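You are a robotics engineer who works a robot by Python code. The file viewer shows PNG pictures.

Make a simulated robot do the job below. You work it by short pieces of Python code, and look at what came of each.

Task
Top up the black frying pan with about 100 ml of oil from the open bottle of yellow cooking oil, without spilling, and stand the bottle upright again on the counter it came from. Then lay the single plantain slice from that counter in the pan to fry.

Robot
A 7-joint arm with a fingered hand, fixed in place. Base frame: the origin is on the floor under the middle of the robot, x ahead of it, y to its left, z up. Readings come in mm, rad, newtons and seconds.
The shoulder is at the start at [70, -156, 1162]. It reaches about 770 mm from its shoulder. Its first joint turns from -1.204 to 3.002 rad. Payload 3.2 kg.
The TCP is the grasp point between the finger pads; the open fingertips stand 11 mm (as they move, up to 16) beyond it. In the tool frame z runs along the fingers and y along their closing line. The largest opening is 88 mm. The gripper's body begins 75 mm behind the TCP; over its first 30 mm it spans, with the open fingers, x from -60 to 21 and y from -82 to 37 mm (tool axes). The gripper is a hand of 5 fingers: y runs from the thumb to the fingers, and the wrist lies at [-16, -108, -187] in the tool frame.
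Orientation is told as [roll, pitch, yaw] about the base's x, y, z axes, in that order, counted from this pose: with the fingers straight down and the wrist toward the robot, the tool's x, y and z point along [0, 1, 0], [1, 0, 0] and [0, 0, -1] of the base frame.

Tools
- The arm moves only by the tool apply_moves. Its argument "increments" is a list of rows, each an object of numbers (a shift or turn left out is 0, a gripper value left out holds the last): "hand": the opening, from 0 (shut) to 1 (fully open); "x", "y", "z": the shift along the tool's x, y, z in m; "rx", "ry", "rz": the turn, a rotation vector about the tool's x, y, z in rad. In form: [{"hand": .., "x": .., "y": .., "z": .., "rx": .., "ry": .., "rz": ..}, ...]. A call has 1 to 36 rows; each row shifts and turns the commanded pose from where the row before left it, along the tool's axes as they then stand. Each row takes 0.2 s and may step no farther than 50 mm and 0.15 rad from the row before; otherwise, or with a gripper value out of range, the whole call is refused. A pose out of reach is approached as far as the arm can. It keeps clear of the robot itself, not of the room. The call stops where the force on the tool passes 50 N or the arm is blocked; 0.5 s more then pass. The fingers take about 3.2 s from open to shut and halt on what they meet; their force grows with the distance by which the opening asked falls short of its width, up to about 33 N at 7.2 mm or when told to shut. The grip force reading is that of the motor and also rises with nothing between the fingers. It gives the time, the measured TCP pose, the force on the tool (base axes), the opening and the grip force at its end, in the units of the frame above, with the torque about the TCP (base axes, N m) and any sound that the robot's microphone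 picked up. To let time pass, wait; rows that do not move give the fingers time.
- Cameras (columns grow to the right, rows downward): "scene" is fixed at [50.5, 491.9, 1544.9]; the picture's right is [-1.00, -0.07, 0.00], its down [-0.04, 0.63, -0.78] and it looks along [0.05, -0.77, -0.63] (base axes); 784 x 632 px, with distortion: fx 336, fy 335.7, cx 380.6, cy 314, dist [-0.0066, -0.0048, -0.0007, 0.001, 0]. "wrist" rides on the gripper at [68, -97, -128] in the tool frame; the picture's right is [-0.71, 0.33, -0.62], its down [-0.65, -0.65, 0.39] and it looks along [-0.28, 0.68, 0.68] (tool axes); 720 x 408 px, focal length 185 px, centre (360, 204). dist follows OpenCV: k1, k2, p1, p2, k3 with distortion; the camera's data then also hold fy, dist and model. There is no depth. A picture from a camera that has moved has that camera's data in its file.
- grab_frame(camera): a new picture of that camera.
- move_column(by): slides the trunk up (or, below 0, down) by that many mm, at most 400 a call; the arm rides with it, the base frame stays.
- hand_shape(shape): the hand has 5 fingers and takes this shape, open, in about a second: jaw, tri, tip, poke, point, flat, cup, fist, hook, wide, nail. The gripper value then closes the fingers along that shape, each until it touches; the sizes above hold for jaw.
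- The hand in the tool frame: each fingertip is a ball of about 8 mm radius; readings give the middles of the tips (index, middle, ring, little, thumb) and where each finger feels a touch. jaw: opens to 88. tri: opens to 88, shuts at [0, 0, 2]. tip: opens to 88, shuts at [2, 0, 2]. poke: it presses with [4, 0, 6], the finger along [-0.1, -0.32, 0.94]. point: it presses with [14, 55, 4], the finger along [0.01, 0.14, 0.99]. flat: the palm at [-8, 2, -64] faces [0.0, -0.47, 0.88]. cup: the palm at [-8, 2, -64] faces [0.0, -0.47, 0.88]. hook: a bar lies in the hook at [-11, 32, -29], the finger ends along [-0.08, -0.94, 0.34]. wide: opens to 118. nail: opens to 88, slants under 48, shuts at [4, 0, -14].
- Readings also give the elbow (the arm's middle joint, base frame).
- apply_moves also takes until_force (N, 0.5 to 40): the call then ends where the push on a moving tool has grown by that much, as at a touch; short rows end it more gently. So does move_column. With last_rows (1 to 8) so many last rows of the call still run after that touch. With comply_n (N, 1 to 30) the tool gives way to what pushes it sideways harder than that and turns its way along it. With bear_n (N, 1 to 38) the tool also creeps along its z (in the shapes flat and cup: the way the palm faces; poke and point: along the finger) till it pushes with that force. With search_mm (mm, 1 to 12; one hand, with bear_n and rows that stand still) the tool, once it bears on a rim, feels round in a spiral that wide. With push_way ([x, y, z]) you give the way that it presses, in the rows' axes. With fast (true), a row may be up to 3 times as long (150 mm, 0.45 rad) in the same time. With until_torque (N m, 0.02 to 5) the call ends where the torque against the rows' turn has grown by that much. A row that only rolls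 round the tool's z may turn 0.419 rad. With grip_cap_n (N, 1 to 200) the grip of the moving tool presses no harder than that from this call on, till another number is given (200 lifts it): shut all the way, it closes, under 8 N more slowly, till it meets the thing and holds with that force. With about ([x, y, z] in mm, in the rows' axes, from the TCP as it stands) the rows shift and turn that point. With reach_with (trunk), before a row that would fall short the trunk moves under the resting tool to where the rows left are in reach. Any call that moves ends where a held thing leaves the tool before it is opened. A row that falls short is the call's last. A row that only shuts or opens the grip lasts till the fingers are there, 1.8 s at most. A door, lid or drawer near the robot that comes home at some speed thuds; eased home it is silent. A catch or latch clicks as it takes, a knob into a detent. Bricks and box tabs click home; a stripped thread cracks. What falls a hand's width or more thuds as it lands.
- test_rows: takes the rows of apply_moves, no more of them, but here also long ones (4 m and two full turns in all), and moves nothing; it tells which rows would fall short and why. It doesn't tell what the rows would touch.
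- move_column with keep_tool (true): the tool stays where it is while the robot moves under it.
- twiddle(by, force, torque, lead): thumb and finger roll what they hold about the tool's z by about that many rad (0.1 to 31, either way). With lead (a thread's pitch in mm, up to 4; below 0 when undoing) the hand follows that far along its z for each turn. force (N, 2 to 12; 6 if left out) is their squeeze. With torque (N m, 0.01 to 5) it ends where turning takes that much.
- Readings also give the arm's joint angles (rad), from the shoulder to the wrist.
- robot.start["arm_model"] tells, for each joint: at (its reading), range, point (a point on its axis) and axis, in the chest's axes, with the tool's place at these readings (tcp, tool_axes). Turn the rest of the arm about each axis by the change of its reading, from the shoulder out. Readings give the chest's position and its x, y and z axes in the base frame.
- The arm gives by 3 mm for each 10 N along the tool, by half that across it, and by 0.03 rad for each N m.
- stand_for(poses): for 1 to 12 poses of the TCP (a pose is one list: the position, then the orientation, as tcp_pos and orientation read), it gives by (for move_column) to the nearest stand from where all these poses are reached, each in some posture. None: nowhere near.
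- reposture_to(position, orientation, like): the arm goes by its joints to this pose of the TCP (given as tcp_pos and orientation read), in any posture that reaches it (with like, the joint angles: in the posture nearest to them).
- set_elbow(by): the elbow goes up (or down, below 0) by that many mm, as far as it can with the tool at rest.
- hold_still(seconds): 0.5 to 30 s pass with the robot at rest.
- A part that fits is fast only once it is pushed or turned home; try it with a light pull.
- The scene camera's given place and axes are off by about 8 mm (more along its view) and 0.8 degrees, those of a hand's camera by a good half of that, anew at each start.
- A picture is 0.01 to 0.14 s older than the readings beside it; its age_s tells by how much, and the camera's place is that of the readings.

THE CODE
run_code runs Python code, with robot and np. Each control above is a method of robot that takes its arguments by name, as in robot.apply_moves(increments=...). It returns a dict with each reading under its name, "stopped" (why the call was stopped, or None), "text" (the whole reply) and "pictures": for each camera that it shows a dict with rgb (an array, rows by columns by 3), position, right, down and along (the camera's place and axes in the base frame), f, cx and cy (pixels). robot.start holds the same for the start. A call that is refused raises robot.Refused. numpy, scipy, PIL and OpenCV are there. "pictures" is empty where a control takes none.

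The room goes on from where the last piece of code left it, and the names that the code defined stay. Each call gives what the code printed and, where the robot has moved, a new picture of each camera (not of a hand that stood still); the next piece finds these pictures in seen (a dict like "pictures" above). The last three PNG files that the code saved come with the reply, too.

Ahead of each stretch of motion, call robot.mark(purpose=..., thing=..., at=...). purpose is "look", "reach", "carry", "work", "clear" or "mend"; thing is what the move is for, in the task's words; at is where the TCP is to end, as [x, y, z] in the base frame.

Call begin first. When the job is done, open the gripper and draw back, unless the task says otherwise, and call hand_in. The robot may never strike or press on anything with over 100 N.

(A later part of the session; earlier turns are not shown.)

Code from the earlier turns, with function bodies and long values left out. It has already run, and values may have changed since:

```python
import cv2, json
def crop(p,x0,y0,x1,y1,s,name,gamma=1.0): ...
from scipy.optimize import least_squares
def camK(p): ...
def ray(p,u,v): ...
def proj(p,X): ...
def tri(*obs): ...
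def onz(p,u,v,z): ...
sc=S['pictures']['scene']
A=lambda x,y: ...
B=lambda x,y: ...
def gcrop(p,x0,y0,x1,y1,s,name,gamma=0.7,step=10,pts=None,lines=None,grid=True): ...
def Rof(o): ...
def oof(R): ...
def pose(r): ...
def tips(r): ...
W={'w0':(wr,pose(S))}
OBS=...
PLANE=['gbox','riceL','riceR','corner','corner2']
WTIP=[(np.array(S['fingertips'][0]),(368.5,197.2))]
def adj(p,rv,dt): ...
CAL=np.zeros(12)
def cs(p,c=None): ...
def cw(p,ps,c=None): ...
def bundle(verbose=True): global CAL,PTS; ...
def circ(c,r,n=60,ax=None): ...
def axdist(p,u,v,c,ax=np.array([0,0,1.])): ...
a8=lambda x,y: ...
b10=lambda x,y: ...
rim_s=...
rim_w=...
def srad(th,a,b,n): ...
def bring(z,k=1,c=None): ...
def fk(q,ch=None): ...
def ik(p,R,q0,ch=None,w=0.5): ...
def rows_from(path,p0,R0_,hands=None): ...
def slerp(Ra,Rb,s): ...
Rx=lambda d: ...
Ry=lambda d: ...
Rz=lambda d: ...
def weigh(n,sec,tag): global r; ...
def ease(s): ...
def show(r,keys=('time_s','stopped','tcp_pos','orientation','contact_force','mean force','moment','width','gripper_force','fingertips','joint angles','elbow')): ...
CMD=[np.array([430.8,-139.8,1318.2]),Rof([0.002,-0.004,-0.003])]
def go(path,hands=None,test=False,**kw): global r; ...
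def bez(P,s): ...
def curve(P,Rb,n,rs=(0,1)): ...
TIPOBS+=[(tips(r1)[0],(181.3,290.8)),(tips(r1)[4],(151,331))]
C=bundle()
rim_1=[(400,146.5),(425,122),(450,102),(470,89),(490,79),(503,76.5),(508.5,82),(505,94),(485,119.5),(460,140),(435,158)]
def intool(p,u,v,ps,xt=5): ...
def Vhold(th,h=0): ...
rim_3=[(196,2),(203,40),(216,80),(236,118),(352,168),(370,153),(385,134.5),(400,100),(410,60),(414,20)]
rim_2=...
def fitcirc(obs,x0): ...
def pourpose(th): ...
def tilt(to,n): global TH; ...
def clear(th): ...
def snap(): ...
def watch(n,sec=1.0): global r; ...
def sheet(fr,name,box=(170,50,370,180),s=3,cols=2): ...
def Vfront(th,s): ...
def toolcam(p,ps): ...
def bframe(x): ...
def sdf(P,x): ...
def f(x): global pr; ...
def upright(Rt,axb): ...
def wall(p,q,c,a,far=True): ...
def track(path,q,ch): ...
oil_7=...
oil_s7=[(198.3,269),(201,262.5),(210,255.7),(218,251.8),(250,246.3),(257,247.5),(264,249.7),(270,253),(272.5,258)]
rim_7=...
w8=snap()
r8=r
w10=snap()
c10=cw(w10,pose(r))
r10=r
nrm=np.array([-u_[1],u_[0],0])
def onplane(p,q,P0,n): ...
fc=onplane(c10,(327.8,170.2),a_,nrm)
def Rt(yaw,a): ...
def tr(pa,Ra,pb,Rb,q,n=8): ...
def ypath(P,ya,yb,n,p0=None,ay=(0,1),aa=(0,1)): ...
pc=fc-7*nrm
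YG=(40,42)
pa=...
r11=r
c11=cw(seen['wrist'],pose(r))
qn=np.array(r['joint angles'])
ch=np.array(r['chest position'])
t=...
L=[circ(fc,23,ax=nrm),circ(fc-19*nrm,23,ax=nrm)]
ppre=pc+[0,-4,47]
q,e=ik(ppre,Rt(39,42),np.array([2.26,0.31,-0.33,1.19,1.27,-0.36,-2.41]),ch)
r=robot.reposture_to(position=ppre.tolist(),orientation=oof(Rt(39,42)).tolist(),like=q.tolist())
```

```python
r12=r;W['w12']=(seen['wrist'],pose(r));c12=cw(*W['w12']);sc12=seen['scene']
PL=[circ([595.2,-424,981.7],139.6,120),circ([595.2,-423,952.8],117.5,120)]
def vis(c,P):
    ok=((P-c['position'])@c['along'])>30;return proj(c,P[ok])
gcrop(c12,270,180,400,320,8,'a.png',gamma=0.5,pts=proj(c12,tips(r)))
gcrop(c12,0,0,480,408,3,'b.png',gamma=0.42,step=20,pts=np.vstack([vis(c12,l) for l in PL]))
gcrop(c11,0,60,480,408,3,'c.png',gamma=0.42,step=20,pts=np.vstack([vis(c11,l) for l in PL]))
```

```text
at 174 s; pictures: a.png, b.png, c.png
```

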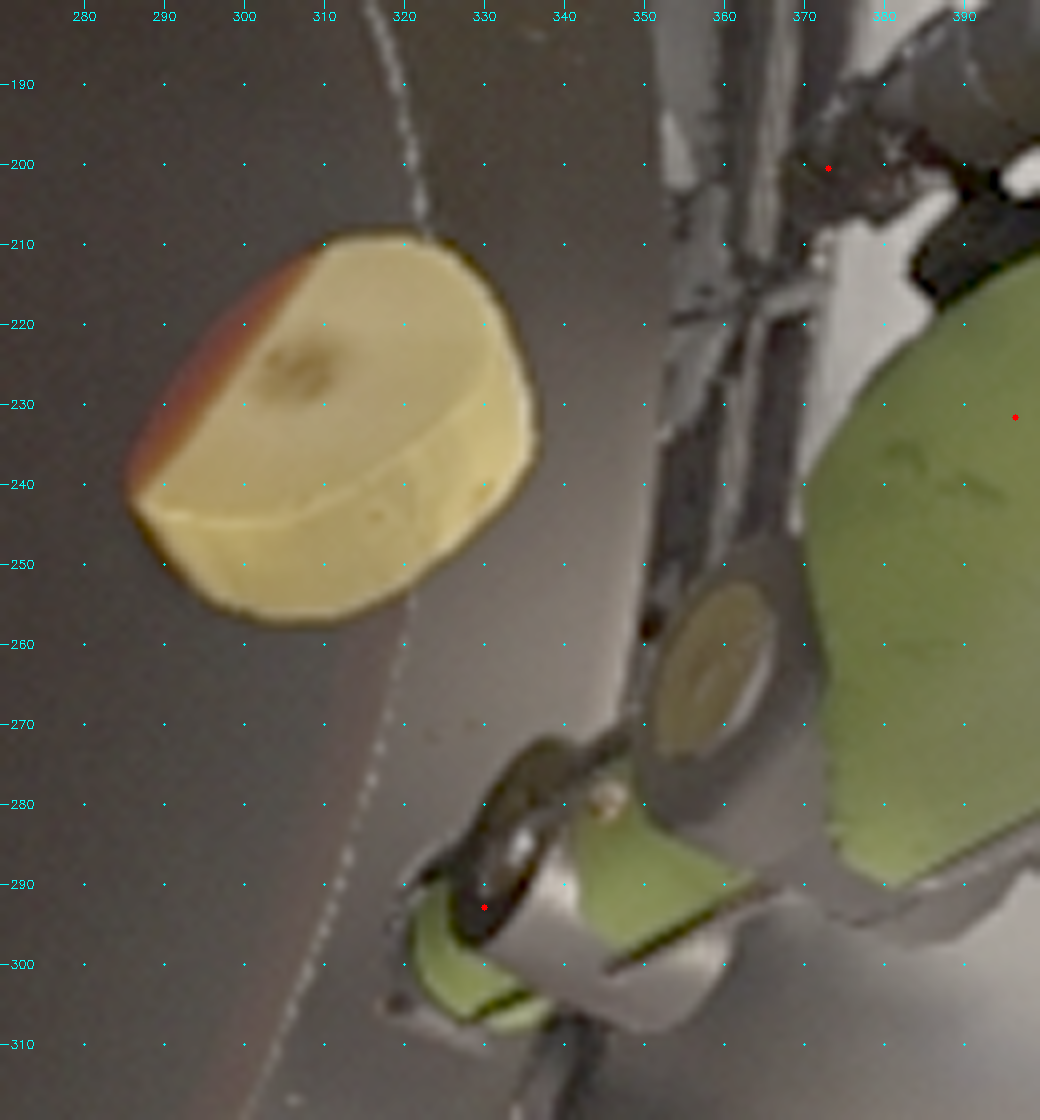

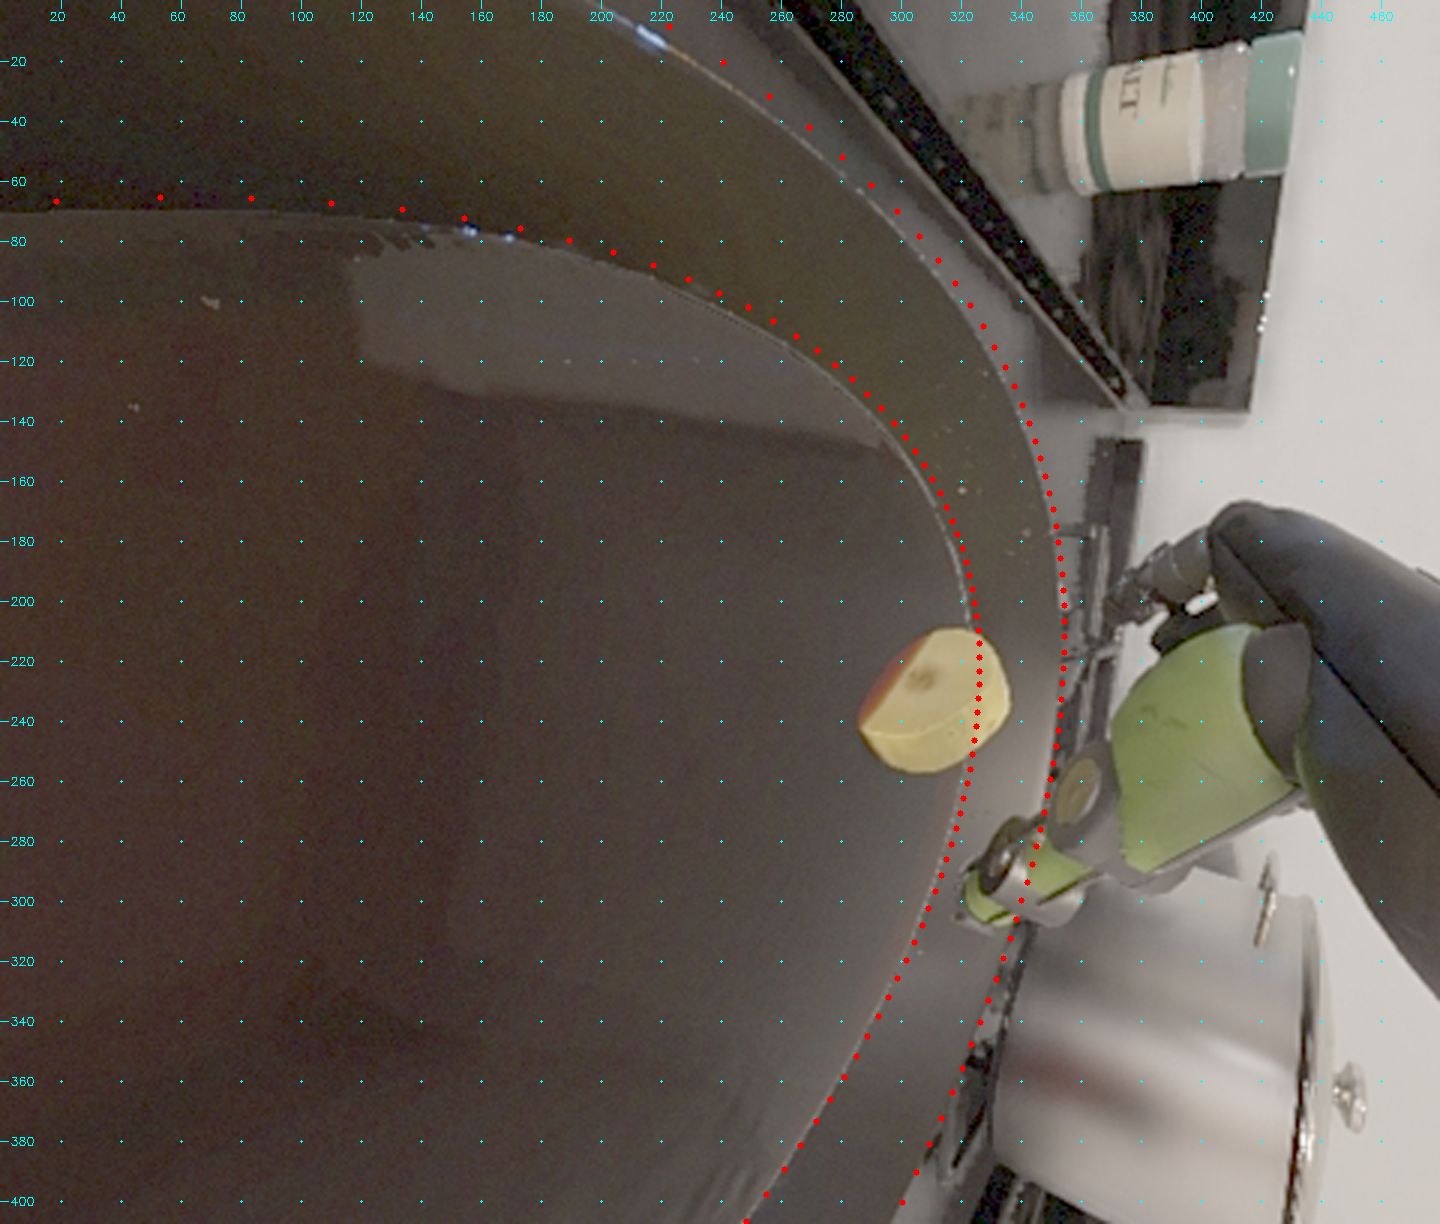

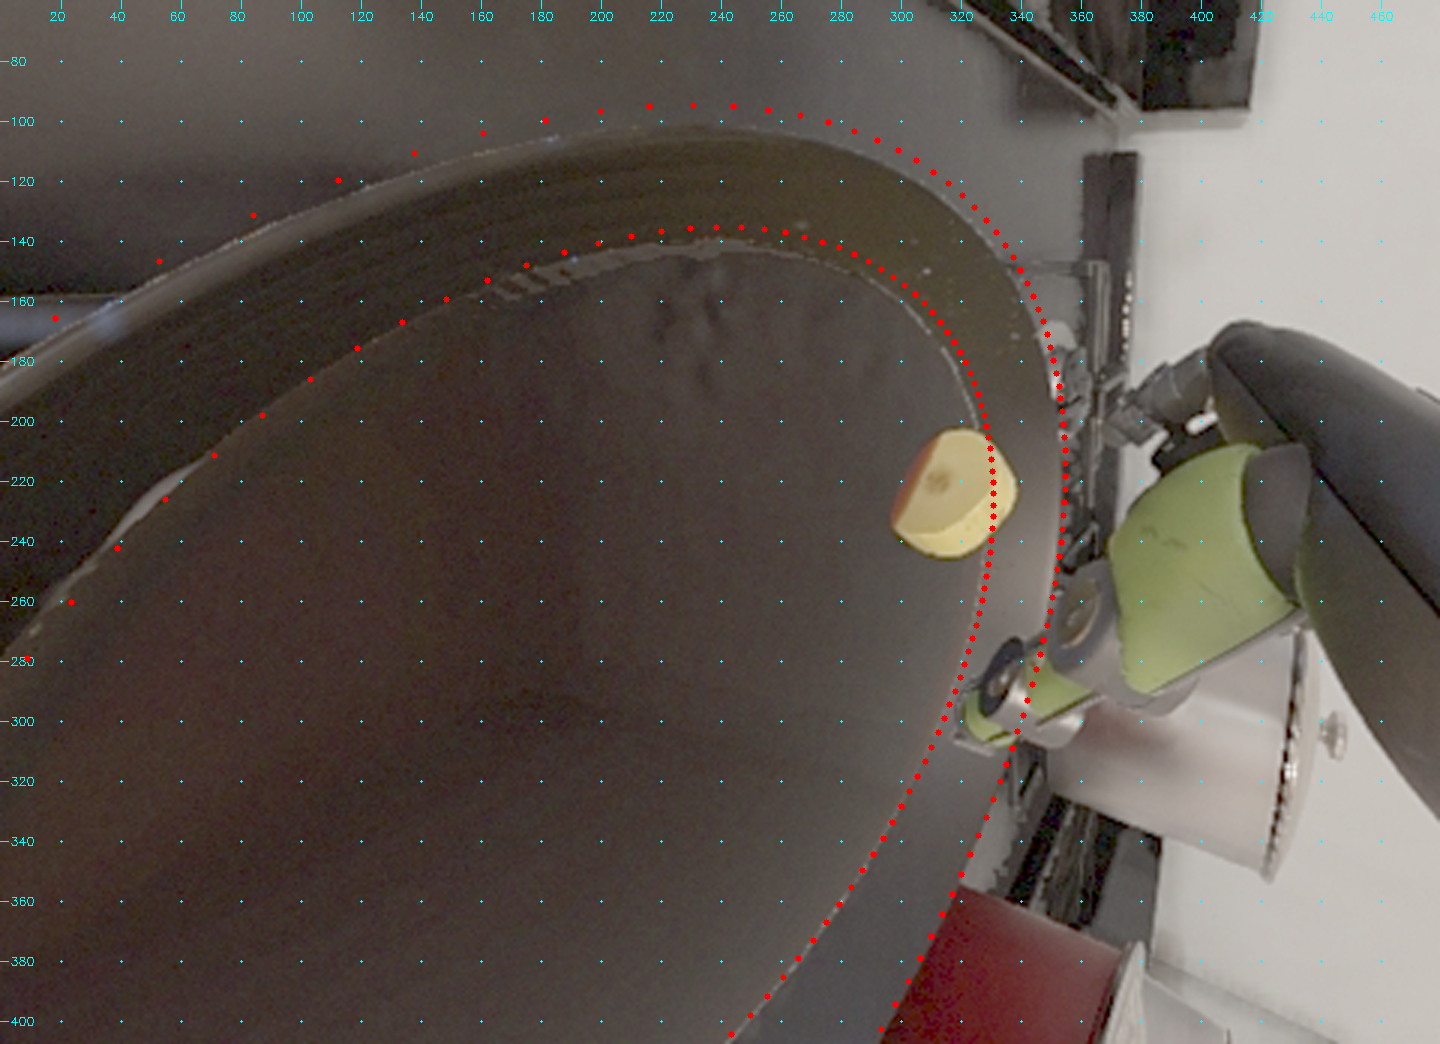

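```python
W['w8']=(w8,pose(r8))
OBS['dot'].update({'w2':(573.3,213.8),'w5':(574.5,207.3),'w6':(328.3,251)})
OBS['mouth']['w2']=(200.7,104.5)
OBS['rknob']['w2']=(440.7,38)
OBS['potknob'].update({'w2':(352.3,106.5),'w11':(444.5,304.5),'w12':(450,365.5)})
OBS['potknob']['s']=(160,170)
OBS['salt'].update({'w12':(431.3,33),'w3':(329,315)})
for n,uv in dict(sc1=(708.2,121),sc2=(682.6,119),sc3=(669.8,110),sc4=(640,36),sc5=(654.6,13)).items(): OBS[n]['w3']=uv
OBS['dot2']={'s':(210.7,265.7),'w10':(327.8,170.5),'w11':(312.3,220),'w12':(307,226)}
OBS['oa']={'s':(205,270.5),'w10':(310.8,163),'w11':(313,204.5),'w12':(310.8,210)}
OBS['ob']={'s':(218.6,266.5),'w10':(337,187.5),'w11':(297,235.5),'w12':(286.7,242)}
OBS['dot1']={'s':(228.2,263.7),'w8':(336.8,222)}
RIM={'s':rim_s,'w0':rim_w,'w1':rim_1,'w2':rim_2,'w3':rim_3,'w7':rim_7,
 'w11':[(20,170),(80,138.5),(160,111),(230,101),(280,108),(320,129),(345,167),(353,205),(350,255),(320,354),(300,394)],
 'w12':[(200,2),(240,26),(280,57),(315,95),(340,139),(351,185),(351.5,230),(348,262),(313,357)]}
OIL={'s':oil_s7,'w7':oil_7,'w10':[(296,146),(310,141.5),(320,141),(345,145),(360,151.5),(370,158)],
 'w11':[(280,147.5),(300,160),(315,178),(325,200),(327,245),(321,279),(300,326),(280,359),(250,395)],
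 'w12':[(80,69.5),(160,76.5),(220,93),(280,128),(310,167),(322,205),(320,259),(311,292),(280,358),(255,396)]}
keys=[k for k in W if any(k in o for o in OBS.values()) or k in RIM or k in OIL]
names=list(OBS)
def cams2(c,dv):
    d={'s':cs(sc,c)}
    for k,e in zip(keys,dv): d[k]=adj(cw(*W[k],c),e[:3],e[3:])
    return d
def rays(p,L):
    K,d,R,o=camK(p);n=cv2.undistortPoints(np.array(L,float)[:,None],K,d)[:,0];return o,np.c_[n,np.ones(len(n))]@R
def cres(p,L,x):
    L=np.array(L,float)
    def e(L):
        o,w=rays(p,L);P=o+w*((x[2]-o[2])/w[:,2])[:,None];return np.linalg.norm(P[:,:2]-x[:2],axis=1)-x[3]
    e0=e(L);return e0/(2*np.hypot(e(L+[.5,0])-e0,e(L+[0,.5])-e0))
nk=len(keys)
def fb(x):
    c=x[:12];zc=x[12];cr=x[13:17];co=np.r_[cr[:2],x[17:19]];dv=x[19:19+6*nk].reshape(-1,6);X=x[19+6*nk:].reshape(-1,3);Cc=cams2(c,dv);out=[]
    for k in Cc:
        idx=[i for i,n in enumerate(names) if k in OBS[n]]
        if idx: out.append(((proj(Cc[k],X[idx])-np.array([OBS[names[i]][k] for i in idx]))/0.7).ravel())
        if k in RIM: out.append(cres(Cc[k],RIM[k],cr)/1.2)
        if k in OIL: out.append(cres(Cc[k],OIL[k],co)/1.2)
    out.append([(X[names.index(n),2]-zc)/1.5 for n in PLANE]+[(X[names.index(n),2]-co[2])/1 for n in('oa','ob')])
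    for P,uv in TIPOBS: out.append((proj(Cc['s'],P)[0]-uv)/1.2)
    t,R=W['w0'][1]
    for P,uv in WTIP: out.append((proj(cw(*W['w0'],c),t+R@P)[0]-uv)/1.5)
    out+=[c[0:3]/0.012,c[3:6]/8,c[6:9]/0.007,c[9:12]/4,(dv[:,:3]/0.003).ravel(),(dv[:,3:]/1.0).ravel()]
    return np.concatenate(out)
C0=cams2(CAL,np.zeros((nk,6)))
X0=np.array([tri(*[(C0[k],*uv) for k,uv in OBS[n].items()])[0] for n in names])
s=least_squares(fb,np.r_[CAL,919,595,-426,982,139.5,951,117.5,np.zeros(6*nk),X0.ravel()],x_scale='jac',loss='soft_l1',max_nfev=25)
x=s.x;CAL_old=CAL.copy();CAL=x[:12];print('cal',CAL,'\nold',CAL_old,'\nzc',x[12],'rim',x[13:17],'oil',x[17:19],s.cost,len(s.fun))
dv=x[19:19+6*nk].reshape(-1,6);PT=dict(zip(names,x[19+6*nk:].reshape(-1,3)));CC=cams2(CAL,dv)
for k,e in zip(keys,dv): print(k,e)
for n in('dot','dot1','dot2','oa','ob','mouth','potknob','salt'): print(n,PT[n].round(1),[round(float(np.linalg.norm(proj(CC[k],PT[n])[0]-uv)),1) for k,uv in OBS[n].items()])
```

```text
cal [  0.01    0.005   0.002   0.34    6.818 -10.292   0.005  -0.002  -0.     -2.117   4.106  -1.739] 
old [ 0.011  0.005  0.006 -1.093  3.655 -9.81   0.005 -0.002 -0.003 -0.4    2.672 -1.725] 
zc 916.3558587026329 rim [ 595.593 -426.652  981.021  140.015] oil [949.75 119.1 ] 44.4816848093232 413
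w0 [ 0.     0.001  0.    -0.1    0.045 -0.084]
w1 [-0.     0.001 -0.     0.106  0.     0.083]
w2 [ 0.001  0.    -0.001  0.026 -0.108 -0.266]
w3 [ 0.001 -0.001  0.    -0.116  0.253  0.898]
w5 [ 0.    -0.     0.     0.012  0.17  -0.152]
w6 [-0.001  0.001 -0.    -0.381 -0.363  0.2  ]
w7 [-0.    -0.002  0.     0.285 -0.069 -0.304]
w10 [-0.002 -0.001 -0.    -0.014 -0.73   0.954]
w11 [ 0.001 -0.     0.001  0.479  1.178 -0.198]
w12 [-0.002  0.003 -0.    -0.136 -0.249 -0.368]
w8 [ 0.    -0.     0.     0.035  0.033 -0.017]
dot [ 548.7 -120.   935. ] [0.3, 0.2, 0.1, 0.1, 0.3]
dot1 [ 610.9 -408.7  961.4] [0.1, 0.0]
dot2 [ 664.8 -394.7  957.9] [0.5, 0.2, 0.3, 0.2]
oa [ 678.8 -380.8  950.2] [0.3, 0.3, 0.3, 0.7]
ob [ 647.3 -408.5  949.2] [0.1, 1.0, 0.5, 0.3]
mouth [ 677.4  -60.4 1186.8] [0.3, 0.3, 0.1, 0.1]
potknob [ 930.7 -701.5 1167.6] [1.8, 0.8, 0.2, 0.2, 0.6]
salt [ 825.6 -101.5 1035. ] [0.7, 0.6, 0.5, 3.6]
at 174 s; pictures: none, as the robot has not moved
```

```python
C['s']=CC['s'];rim=x[13:17];OZ=x[17]
u_=PT['oa']-PT['ob'];u_[2]=0;u_/=np.linalg.norm(u_);nrm=np.array([-u_[1],u_[0],0]);fc=PT['dot2'];print(np.degrees(np.arctan2(u_[1],u_[0])),(PT['oa']-fc)@nrm)
def outl(c,L,off):
    print([(round((P-fc)@u_,1).item(),round(P[2],1).item()) for P in[onplane(c,q,fc+off*nrm,nrm) for q in L]])
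outl(CC['w10'],[(309.3,160),(311,154.5),(316,151),(324,150.5),(333,153),(339,159.5),(344,169.5),(346.3,178),(343,184.5),(338,188)],0.5)
outl(CC['w12'],[(311,210),(318,208.3),(325,210),(330,215),(332,223),(330,228),(320,237),(310,243),(300,244.7),(288,242.5)],0.5)
for off in(-17,-19.5,-22): outl(CC['w12'],[(336.5,233),(333,241),(324,250),(315,256),(305,257.5),(296,255)],off)
for q in OIL['w10']:
    P=onz(CC['w10'],*q,OZ);print(((P-fc)@u_).round(1),((P-fc)@nrm).round(1))
```

```text
41.329984497370226 1.2354302901772003
[(22.6, 951.2), (24.8, 959.4), (23.0, 968.2), (17.3, 976.3), (9.0, 982.1), (0.1, 981.3), (-11.1, 976.0), (-19.9, 969.1), (-23.3, 958.0), (-22.8, 947.9)]
[(20.7, 950.4), (24.8, 957.0), (24.2, 966.0), (18.9, 974.7), (9.5, 981.6), (3.3, 982.4), (-8.8, 977.8), (-17.2, 971.8), (-21.2, 963.5), (-22.2, 950.6)]
[(10.4, 982.0), (0.3, 982.7), (-11.7, 978.5), (-20.1, 972.9), (-24.3, 963.9), (-24.3, 953.4)]
[(12.0, 980.6), (1.7, 981.4), (-10.5, 977.1), (-19.0, 971.4), (-23.2, 962.3), (-23.3, 951.6)]
[(13.6, 979.3), (3.1, 980.1), (-9.3, 975.7), (-17.9, 969.9), (-22.2, 960.7), (-22.3, 949.8)]
42.9 -3.5
36.7 -24.9
29.4 -38.5
2.6 -70.1
-20.4 -85.3
-39.2 -92.3
at 174 s; pictures: none, as the robot has not moved
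```

```python
c12=CC['w12']
for q in[(384,213),(386,209),(389,217)]: print(q,intool(c12,*q,pose(r),-9.6))
RK=Rt(41,41)
pk=fc+0.5*u_-6*nrm;pk[2]=961.5
for u,z in[(3,982.4),(10,981.6),(19,975),(-9,978)]:
    P=fc+u*u_;P[2]=z;print('slice edge in tool',(RK.T@(P-pk)).round(),(RK.T@(P-19*nrm-pk)).round())
cam=pk+RK@[68,-97,-128];print(pk,'cam',cam,np.linalg.norm(cam[:2]-rim[:2]))
go([(pk,RK)],test=True)
gcrop(sc12,180,190,300,300,9,'b.png',gamma=0.45,pts=proj(C['s'],list(tips(r))+[c12['position']]))
```

```text
(384, 213) [-10.  33. -16.]
(386, 209) [-10.  38. -17.]
(389, 217) [-10.  23. -26.]
slice edge in tool [ -9.   2. -20.] [-24.   3.  -7.]
slice edge in tool [ -9.   9. -19.] [-23.  10.  -7.]
slice edge in tool [ -4.  18. -14.] [-19.  19.  -2.]
slice edge in tool [ -6. -10. -16.] [-21.  -9.  -4.]
[ 669.183 -398.89   961.5  ] cam [ 507.214 -360.419 1013.491] 110.44320499208541
every row is in reach
fingertips at the last pose, as now bent (base frame): [[706.0, -365.0, 962.0], [657.0, -385.0, 998.0], [660.0, -394.0, 1015.0], [661.0, -401.0, 1030.0], [631.0, -435.0, 959.0]]
at 177 s; pictures: scene, wrist, b.png
```

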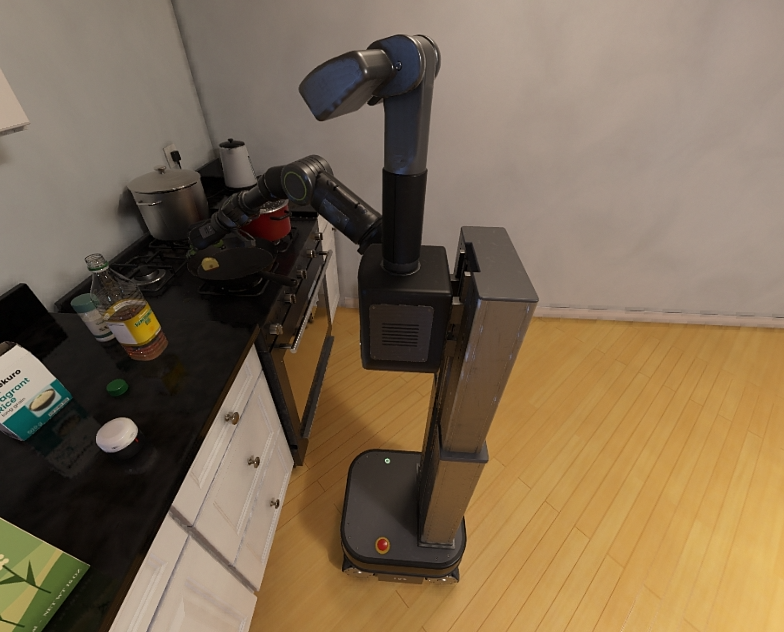

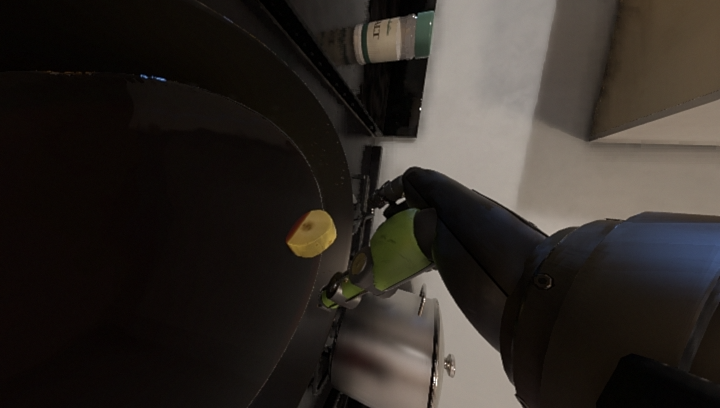

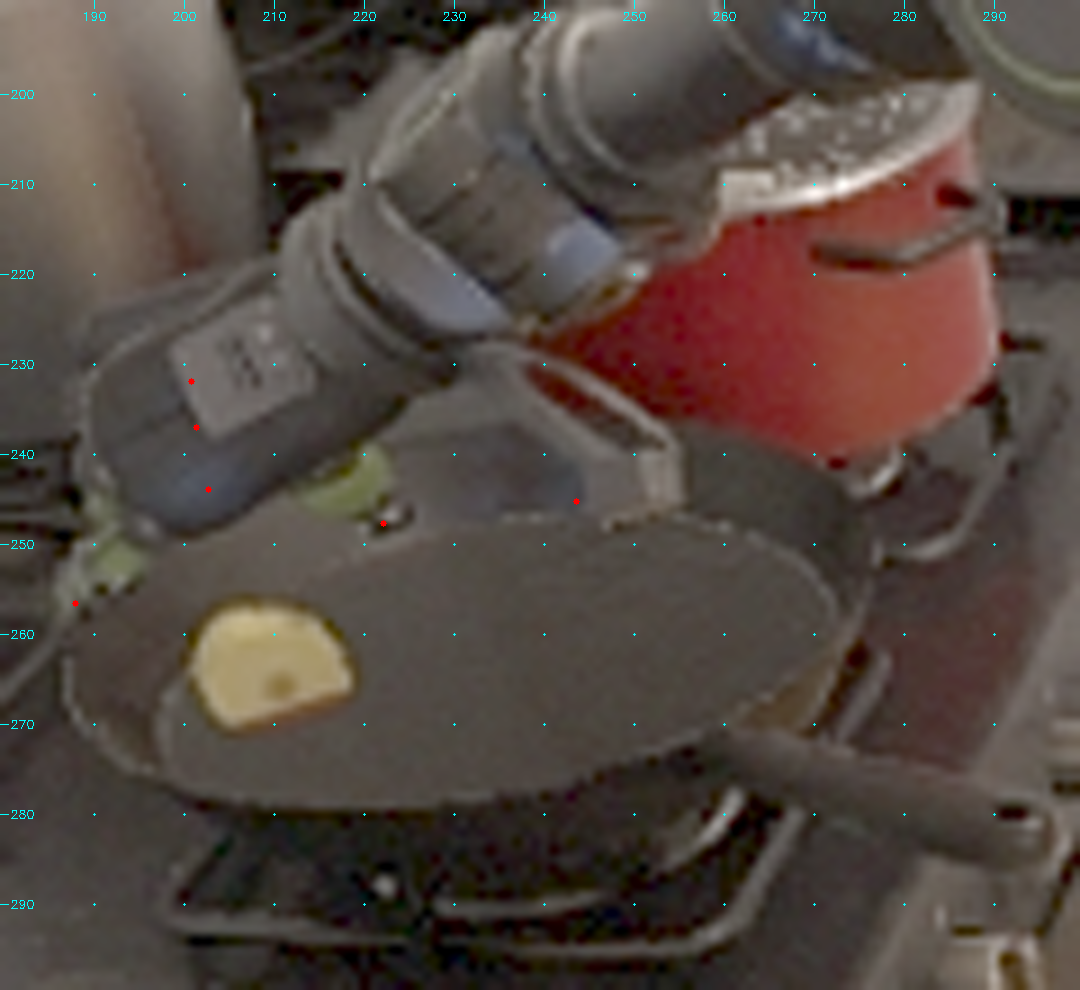

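```python
RK=Rt(41,44)
path=curve([pk+[0,0,22],pk],RK,12,rs=(0,.6))
r=go(path,hands=[0.65]*12,until_force=3.0);show(r)
w=snap();c=cw(w,pose(r))
fcc=fc+0.8*u_+[0,0,1.5]+0.5*nrm
L=[circ(fcc,23.5,ax=nrm),circ(fcc-19.5*nrm,23.5,ax=nrm)]
gcrop(c,300,180,410,310,8,'a.png',gamma=0.5,lines=[proj(c,l) for l in L],pts=proj(c,tips(r)[[0,4]]))
for P in tips(r)[[0,4]]: print(((P-fc)@u_).round(1),((P-fc)@nrm).round(1),P[2].round(1))
```

```text
time_s: 183.9
tcp_pos: [669.5, -397.4, 961.7]
orientation: [-0.766, 0.005, 0.714]
contact_force: [-0.5, 0.1, -0.3]
moment: [0.02, 0.04, -0.05]
width: 57.5
gripper_force: 0.1
shape: tip
fingertips: [[1.5, 35.1, 1.9], [-9.6, -0.1, -40.4], [-28.6, -3.9, -46.8], [-41.4, -7.7, -53.9], [0.0, -36.7, 1.9]]
joint angles: [2.161, 0.503, -0.113, 1.134, 1.225, -0.271, -2.646]
elbow: [261.7, -279.6, 1261.3]
joints allow a turn about the tool's z of: [0.0, -0.698]
trunk travel left (down, up): [-788.0, 52.0]
chest position: [1.3, -1.5, 1161.0]
chest axes: [[1.0, 0.0, -0.0011], [0.0, 1.0, 0.0016], [0.0011, -0.0016, 1.0]]
36.8 -5.6 959.1
-35.0 -6.1 960.5
at 184 s; pictures: scene, wrist, a.png
```

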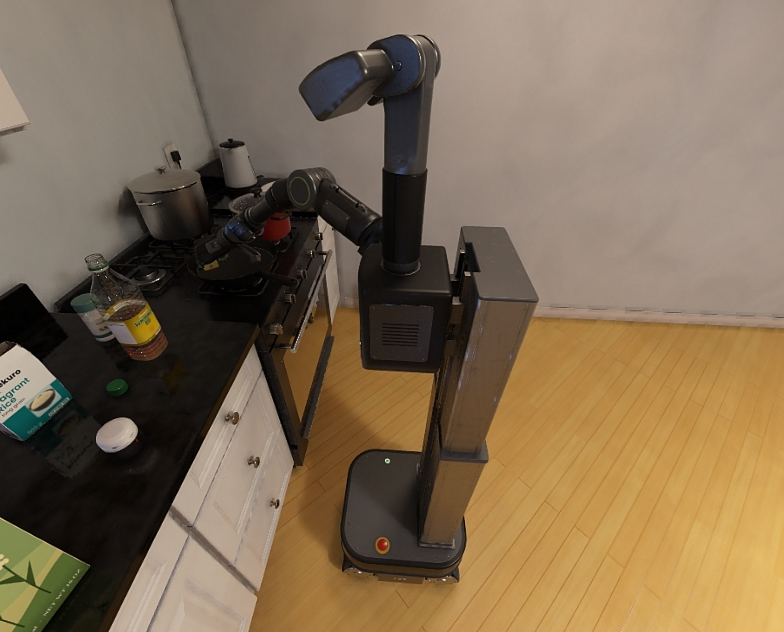

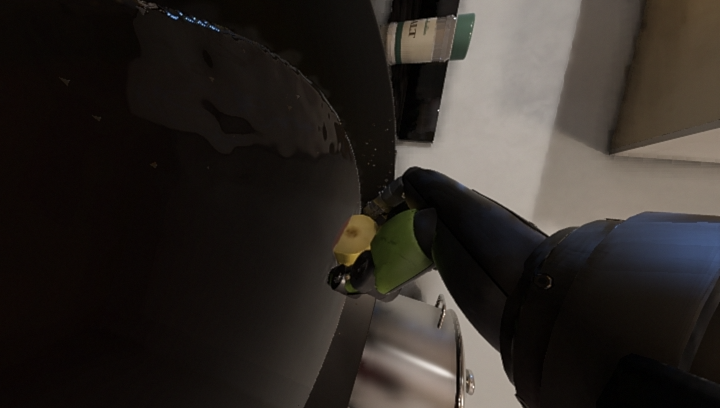

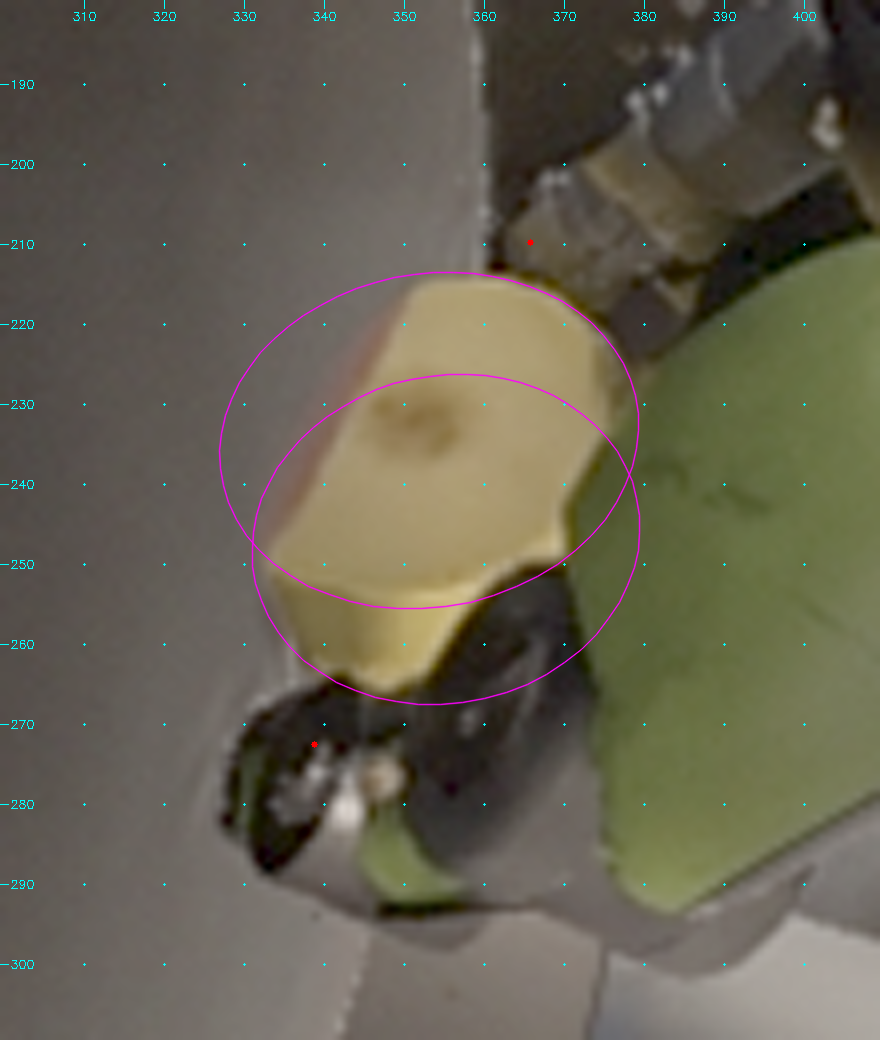

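```python
r=robot.apply_moves(increments=[{'hand':0.0}]+[{}]*2,grip_cap_n=4);show(r)
w13=snap();r13=r;c=cw(w13,pose(r))
gcrop(c,300,180,410,310,8,'a.png',gamma=0.5,lines=[proj(c,l) for l in L],pts=proj(c,tips(r)[[0,4]]))
qn=np.array(r['joint angles']);ch=np.array(r['chest position'])
for yf,ay,aa in((-30,(.15,1),(.2,1)),(-45,(.15,1),(.2,1)),(-30,(.25,1),(.15,.9)),(-60,(.15,.9),(.3,1))):
    pd=ypath([pk+[0,0,30],[615,-415,992],[600,-412,980]],(41,44),(yf,-28),28,ay=ay,aa=aa)
    pe_=[(np.array([600,-412,950.]),Rt(yf,-28))]
    print(yf,ay,aa);go(pd+pe_,test=True)
    q=qn
    for i,(p,R) in enumerate(pd+pe_):
        q,e=ik(p,R,q,ch,w=2)
        if i%4==0: print(i,q.round(2),round(e,1),fk(q,ch)[2][3].round())
```

```text
time_s: 189.8
tcp_pos: [669.5, -397.1, 961.7]
orientation: [-0.765, 0.004, 0.714]
contact_force: [0.1, 0.5, 0.0]
mean force: [0.17, 0.08, 0.02]
moment: [-0.01, -0.03, 0.01]
width: 49.5
gripper_force: 4.2
shape: tip
fingertips: [[0.0, 32.6, 1.9], [-10.1, -0.2, -46.2], [-27.4, -4.0, -52.1], [-41.7, -6.7, -57.0], [-0.6, -25.8, 2.4]]
touch: [[2.8, 27.2, 0.3], -, -, -, [1.3, -18.4, 3.2]]
joint angles: [2.162, 0.503, -0.113, 1.134, 1.225, -0.271, -2.646]
elbow: [261.7, -279.6, 1261.3]
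joints allow a turn about the tool's z of: [0.0, -0.698]
trunk travel left (down, up): [-788.0, 52.0]
chest position: [1.2, -1.5, 1161.0]
chest axes: [[1.0, 0.0, -0.0011], [0.0, 1.0, 0.0016], [0.0011, -0.0016, 1.0]]
-30 (0.15, 1) (0.2, 1)
every row is in reach
fingertips at the last pose, as now bent (base frame): [[629.0, -428.0, 948.0], [584.0, -438.0, 987.0], [573.0, -453.0, 984.0], [563.0, -465.0, 982.0], [578.0, -398.0, 948.0]]
0 [ 2.16  0.51 -0.11  1.13  1.23 -0.28 -2.66] 0.0 [ 266. -280. 1257.]
4 [ 2.18  0.5  -0.12  1.14  1.22 -0.28 -2.64] 0.0 [ 264. -278. 1262.]
8 [ 2.2   0.36 -0.28  1.16  1.21 -0.3  -2.33] 0.0 [ 272. -251. 1275.]
12 [ 2.12  0.18 -0.57  1.08  1.13 -0.52 -1.64] 0.0 [ 289. -214. 1268.]
16 [ 2.07  0.19 -0.7   0.99  1.11 -0.73 -1.13] 0.0 [ 292. -220. 1259.]
20 [ 2.11  0.26 -0.69  1.06  1.19 -0.78 -0.89] 0.0 [ 284. -237. 1265.]
24 [ 2.19  0.32 -0.63  1.19  1.32 -0.72 -0.84] 0.0 [ 272. -250. 1276.]
28 [ 2.15  0.38 -0.56  1.22  1.41 -0.66 -0.92] 0.0 [ 272. -262. 1265.]
-45 (0.15, 1) (0.2, 1)
every row is in reach
fingertips at the last pose, as now bent (base frame): [[624.0, -435.0, 948.0], [578.0, -433.0, 987.0], [563.0, -445.0, 984.0], [550.0, -453.0, 982.0], [583.0, -394.0, 948.0]]
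0 [ 2.16  0.51 -0.11  1.13  1.23 -0.28 -2.66] 0.0 [ 266. -280. 1257.]
4 [ 2.18  0.5  -0.12  1.14  1.22 -0.28 -2.64] 0.0 [ 264. -278. 1262.]
8 [ 2.2   0.35 -0.29  1.17  1.22 -0.28 -2.31] 0.0 [ 273. -248. 1276.]
12 [ 2.11  0.12 -0.62  1.09  1.14 -0.49 -1.53] 0.0 [ 293. -201. 1267.]
16 [ 2.06  0.11 -0.76  1.05  1.13 -0.67 -0.97] 0.0 [ 296. -201. 1259.]
20 [ 2.13  0.14 -0.74  1.18  1.25 -0.66 -0.72] 0.0 [ 288. -209. 1273.]
24 [ 2.23  0.18 -0.66  1.36  1.44 -0.53 -0.71] 0.0 [ 276. -218. 1291.]
28 [ 2.2   0.25 -0.58  1.39  1.61 -0.45 -0.87] 0.0 [ 275. -233. 1283.]
-30 (0.25, 1) (0.15, 0.9)
every row is in reach
fingertips at the last pose, as now bent (base frame): [[629.0, -428.0, 949.0], [584.0, -438.0, 987.0], [573.0, -453.0, 984.0], [563.0, -465.0, 981.0], [578.0, -398.0, 948.0]]
0 [ 2.16  0.51 -0.11  1.13  1.23 -0.28 -2.66] 0.0 [ 266. -280. 1257.]
4 [ 2.17  0.5  -0.14  1.14  1.22 -0.29 -2.62] 0.0 [ 265. -277. 1262.]
8 [ 2.13  0.37 -0.35  1.01  1.1  -0.53 -2.17] 0.0 [ 279. -254. 1260.]
12 [ 2.01  0.33 -0.54  0.78  1.02 -0.82 -1.56] 0.0 [ 289. -250. 1238.]
16 [ 1.95  0.41 -0.59  0.65  1.03 -0.99 -1.07] 0.0 [ 286. -269. 1222.]
20 [ 2.07  0.43 -0.58  0.89  1.14 -0.91 -0.87] 0.0 [ 275. -273. 1246.]
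24 [ 2.2   0.41 -0.56  1.16  1.26 -0.73 -0.84] 0.0 [ 264. -268. 1274.]
28 [ 2.18  0.42 -0.51  1.22  1.33 -0.62 -0.91] 0.0 [ 266. -270. 1267.]
-60 (0.15, 0.9) (0.3, 1)
every row is in reach
fingertips at the last pose, as now bent (base frame): [[617.0, -440.0, 948.0], [573.0, -426.0, 987.0], [556.0, -434.0, 984.0], [541.0, -439.0, 982.0], [588.0, -389.0, 948.0]]
0 [ 2.16  0.51 -0.11  1.13  1.23 -0.28 -2.66] 0.0 [ 266. -280. 1257.]
4 [ 2.18  0.5  -0.12  1.14  1.22 -0.27 -2.64] 0.0 [ 264. -278. 1262.]
8 [ 2.25  0.49 -0.06  1.25  1.3   0.01 -2.61] 0.0 [ 258. -274. 1277.]
12 [ 2.24  0.5   0.09  1.18  1.78  0.43 -2.78] 0.0 [ 261. -272. 1275.]
16 [ 2.22  0.54  0.16  1.06  2.02  0.68 -2.52] 0.0 [ 259. -280. 1269.]
20 [ 2.35  0.58  0.02  1.24  2.08  0.57 -2.  ] 0.0 [ 238. -291. 1288.]
24 [ 2.45  0.5  -0.21  1.45  2.06  0.25 -1.56] 0.0 [ 229. -280. 1310.]
28 [ 2.34  0.39 -0.33  1.49  2.12  0.   -1.43] 0.0 [ 251. -259. 1301.]
at 191 s; pictures: scene, wrist, a.png
```

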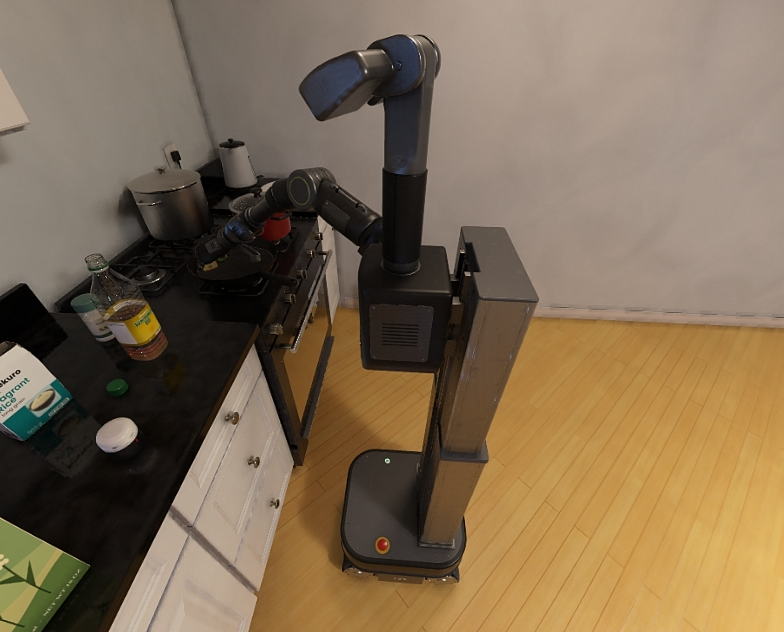

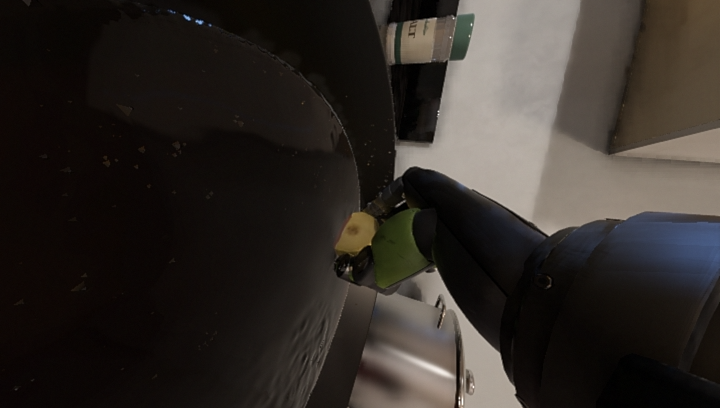

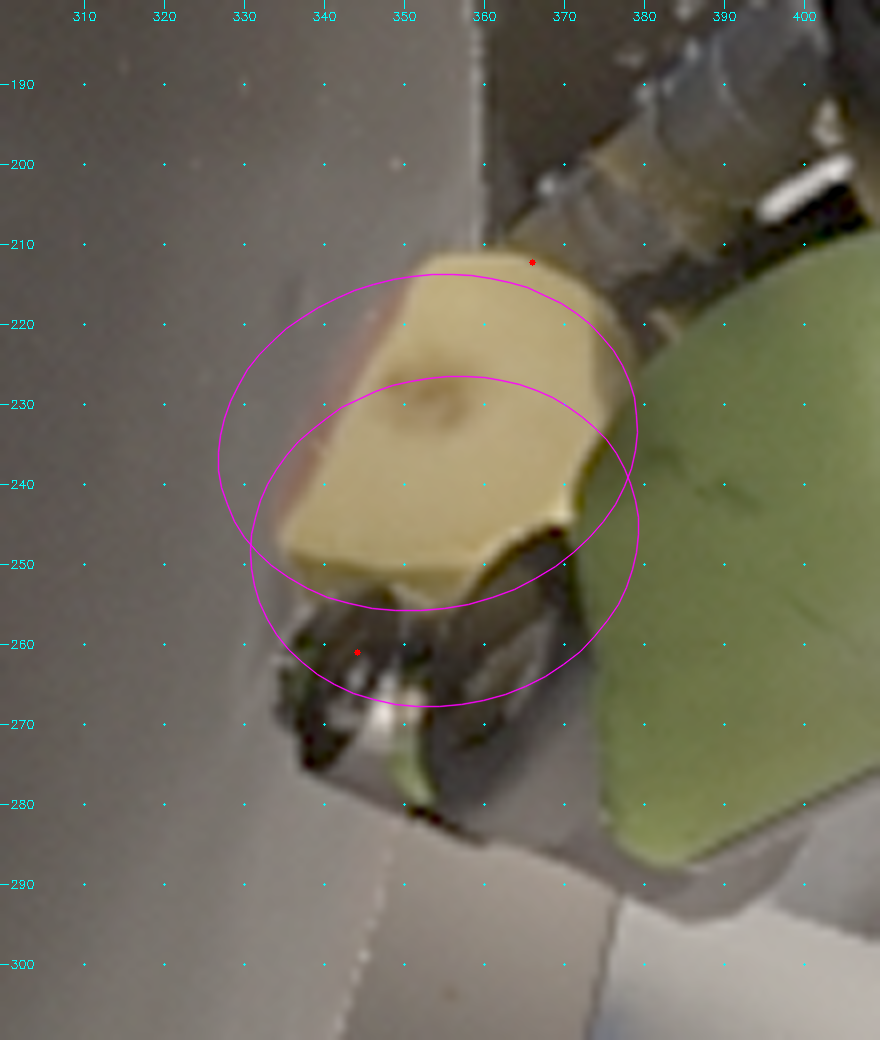

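```python
YF=(-30,-32);pf=np.array([602,-410,980.])
robot.mark(purpose='mend',thing='plantain slice',at=[602,-410,950])
pu=[(pk+[-dz*.15,-dz*.1,dz],RK) for dz in(1,3,6,10,14,18)]
pd=ypath([pu[-1][0]+[-6,-4,12],[615,-412,992],pf],(41,44),YF,28,p0=pu[-1][0],ay=(.08,1),aa=(.05,.97))
t=robot.test_rows(increments=rows_from(pu+pd+[(pf-[0,0,33],Rt(*YF))],*CMD))['text'];print(t);assert t.startswith('every')
r=go(pu+pd);show(r)
w14=snap();r14=r;c=cw(w14,pose(r))
gcrop(c,300,180,410,310,8,'a.png',gamma=0.5,pts=proj(c,tips(r)[[0,4]]))
sc14=robot.grab_frame(camera='scene')['pictures']['scene']
gcrop(sc14,195,215,285,290,12,'b.png',gamma=0.5)
```

```text
every row is in reach
fingertips at the last pose, as now bent (base frame): [[631.0, -425.0, 945.0], [585.0, -438.0, 982.0], [574.0, -453.0, 977.0], [564.0, -464.0, 974.0], [580.0, -396.0, 945.0]]
time_s: 198.6
tcp_pos: [602.3, -410.6, 979.3]
orientation: [0.557, 0.004, -0.518]
contact_force: [1.2, -0.4, -0.5]
moment: [0.01, -0.02, 0.01]
width: 48.9
gripper_force: 3.6
shape: tip
fingertips: [[0.0, 32.6, 1.9], [-10.1, -0.9, -46.6], [-28.6, -2.9, -53.6], [-42.2, -5.1, -58.2], [-0.6, -25.8, 2.4]]
touch: [[0.4, 26.9, -0.8], -, -, -, [1.3, -18.9, 2.8]]
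joint angles: [2.229, 0.405, -0.555, 1.225, 1.342, -0.698, -0.857]
elbow: [263.9, -268.0, 1280.1]
joints allow a turn about the tool's z of: [1.222, -0.873]
trunk travel left (down, up): [-788.0, 52.0]
chest position: [1.1, -1.6, 1161.4]
chest axes: [[1.0, 0.0, -0.0009], [0.0, 1.0, 0.0017], [0.0009, -0.0017, 1.0]]
at 199 s; pictures: scene, wrist, a.png, b.png
```

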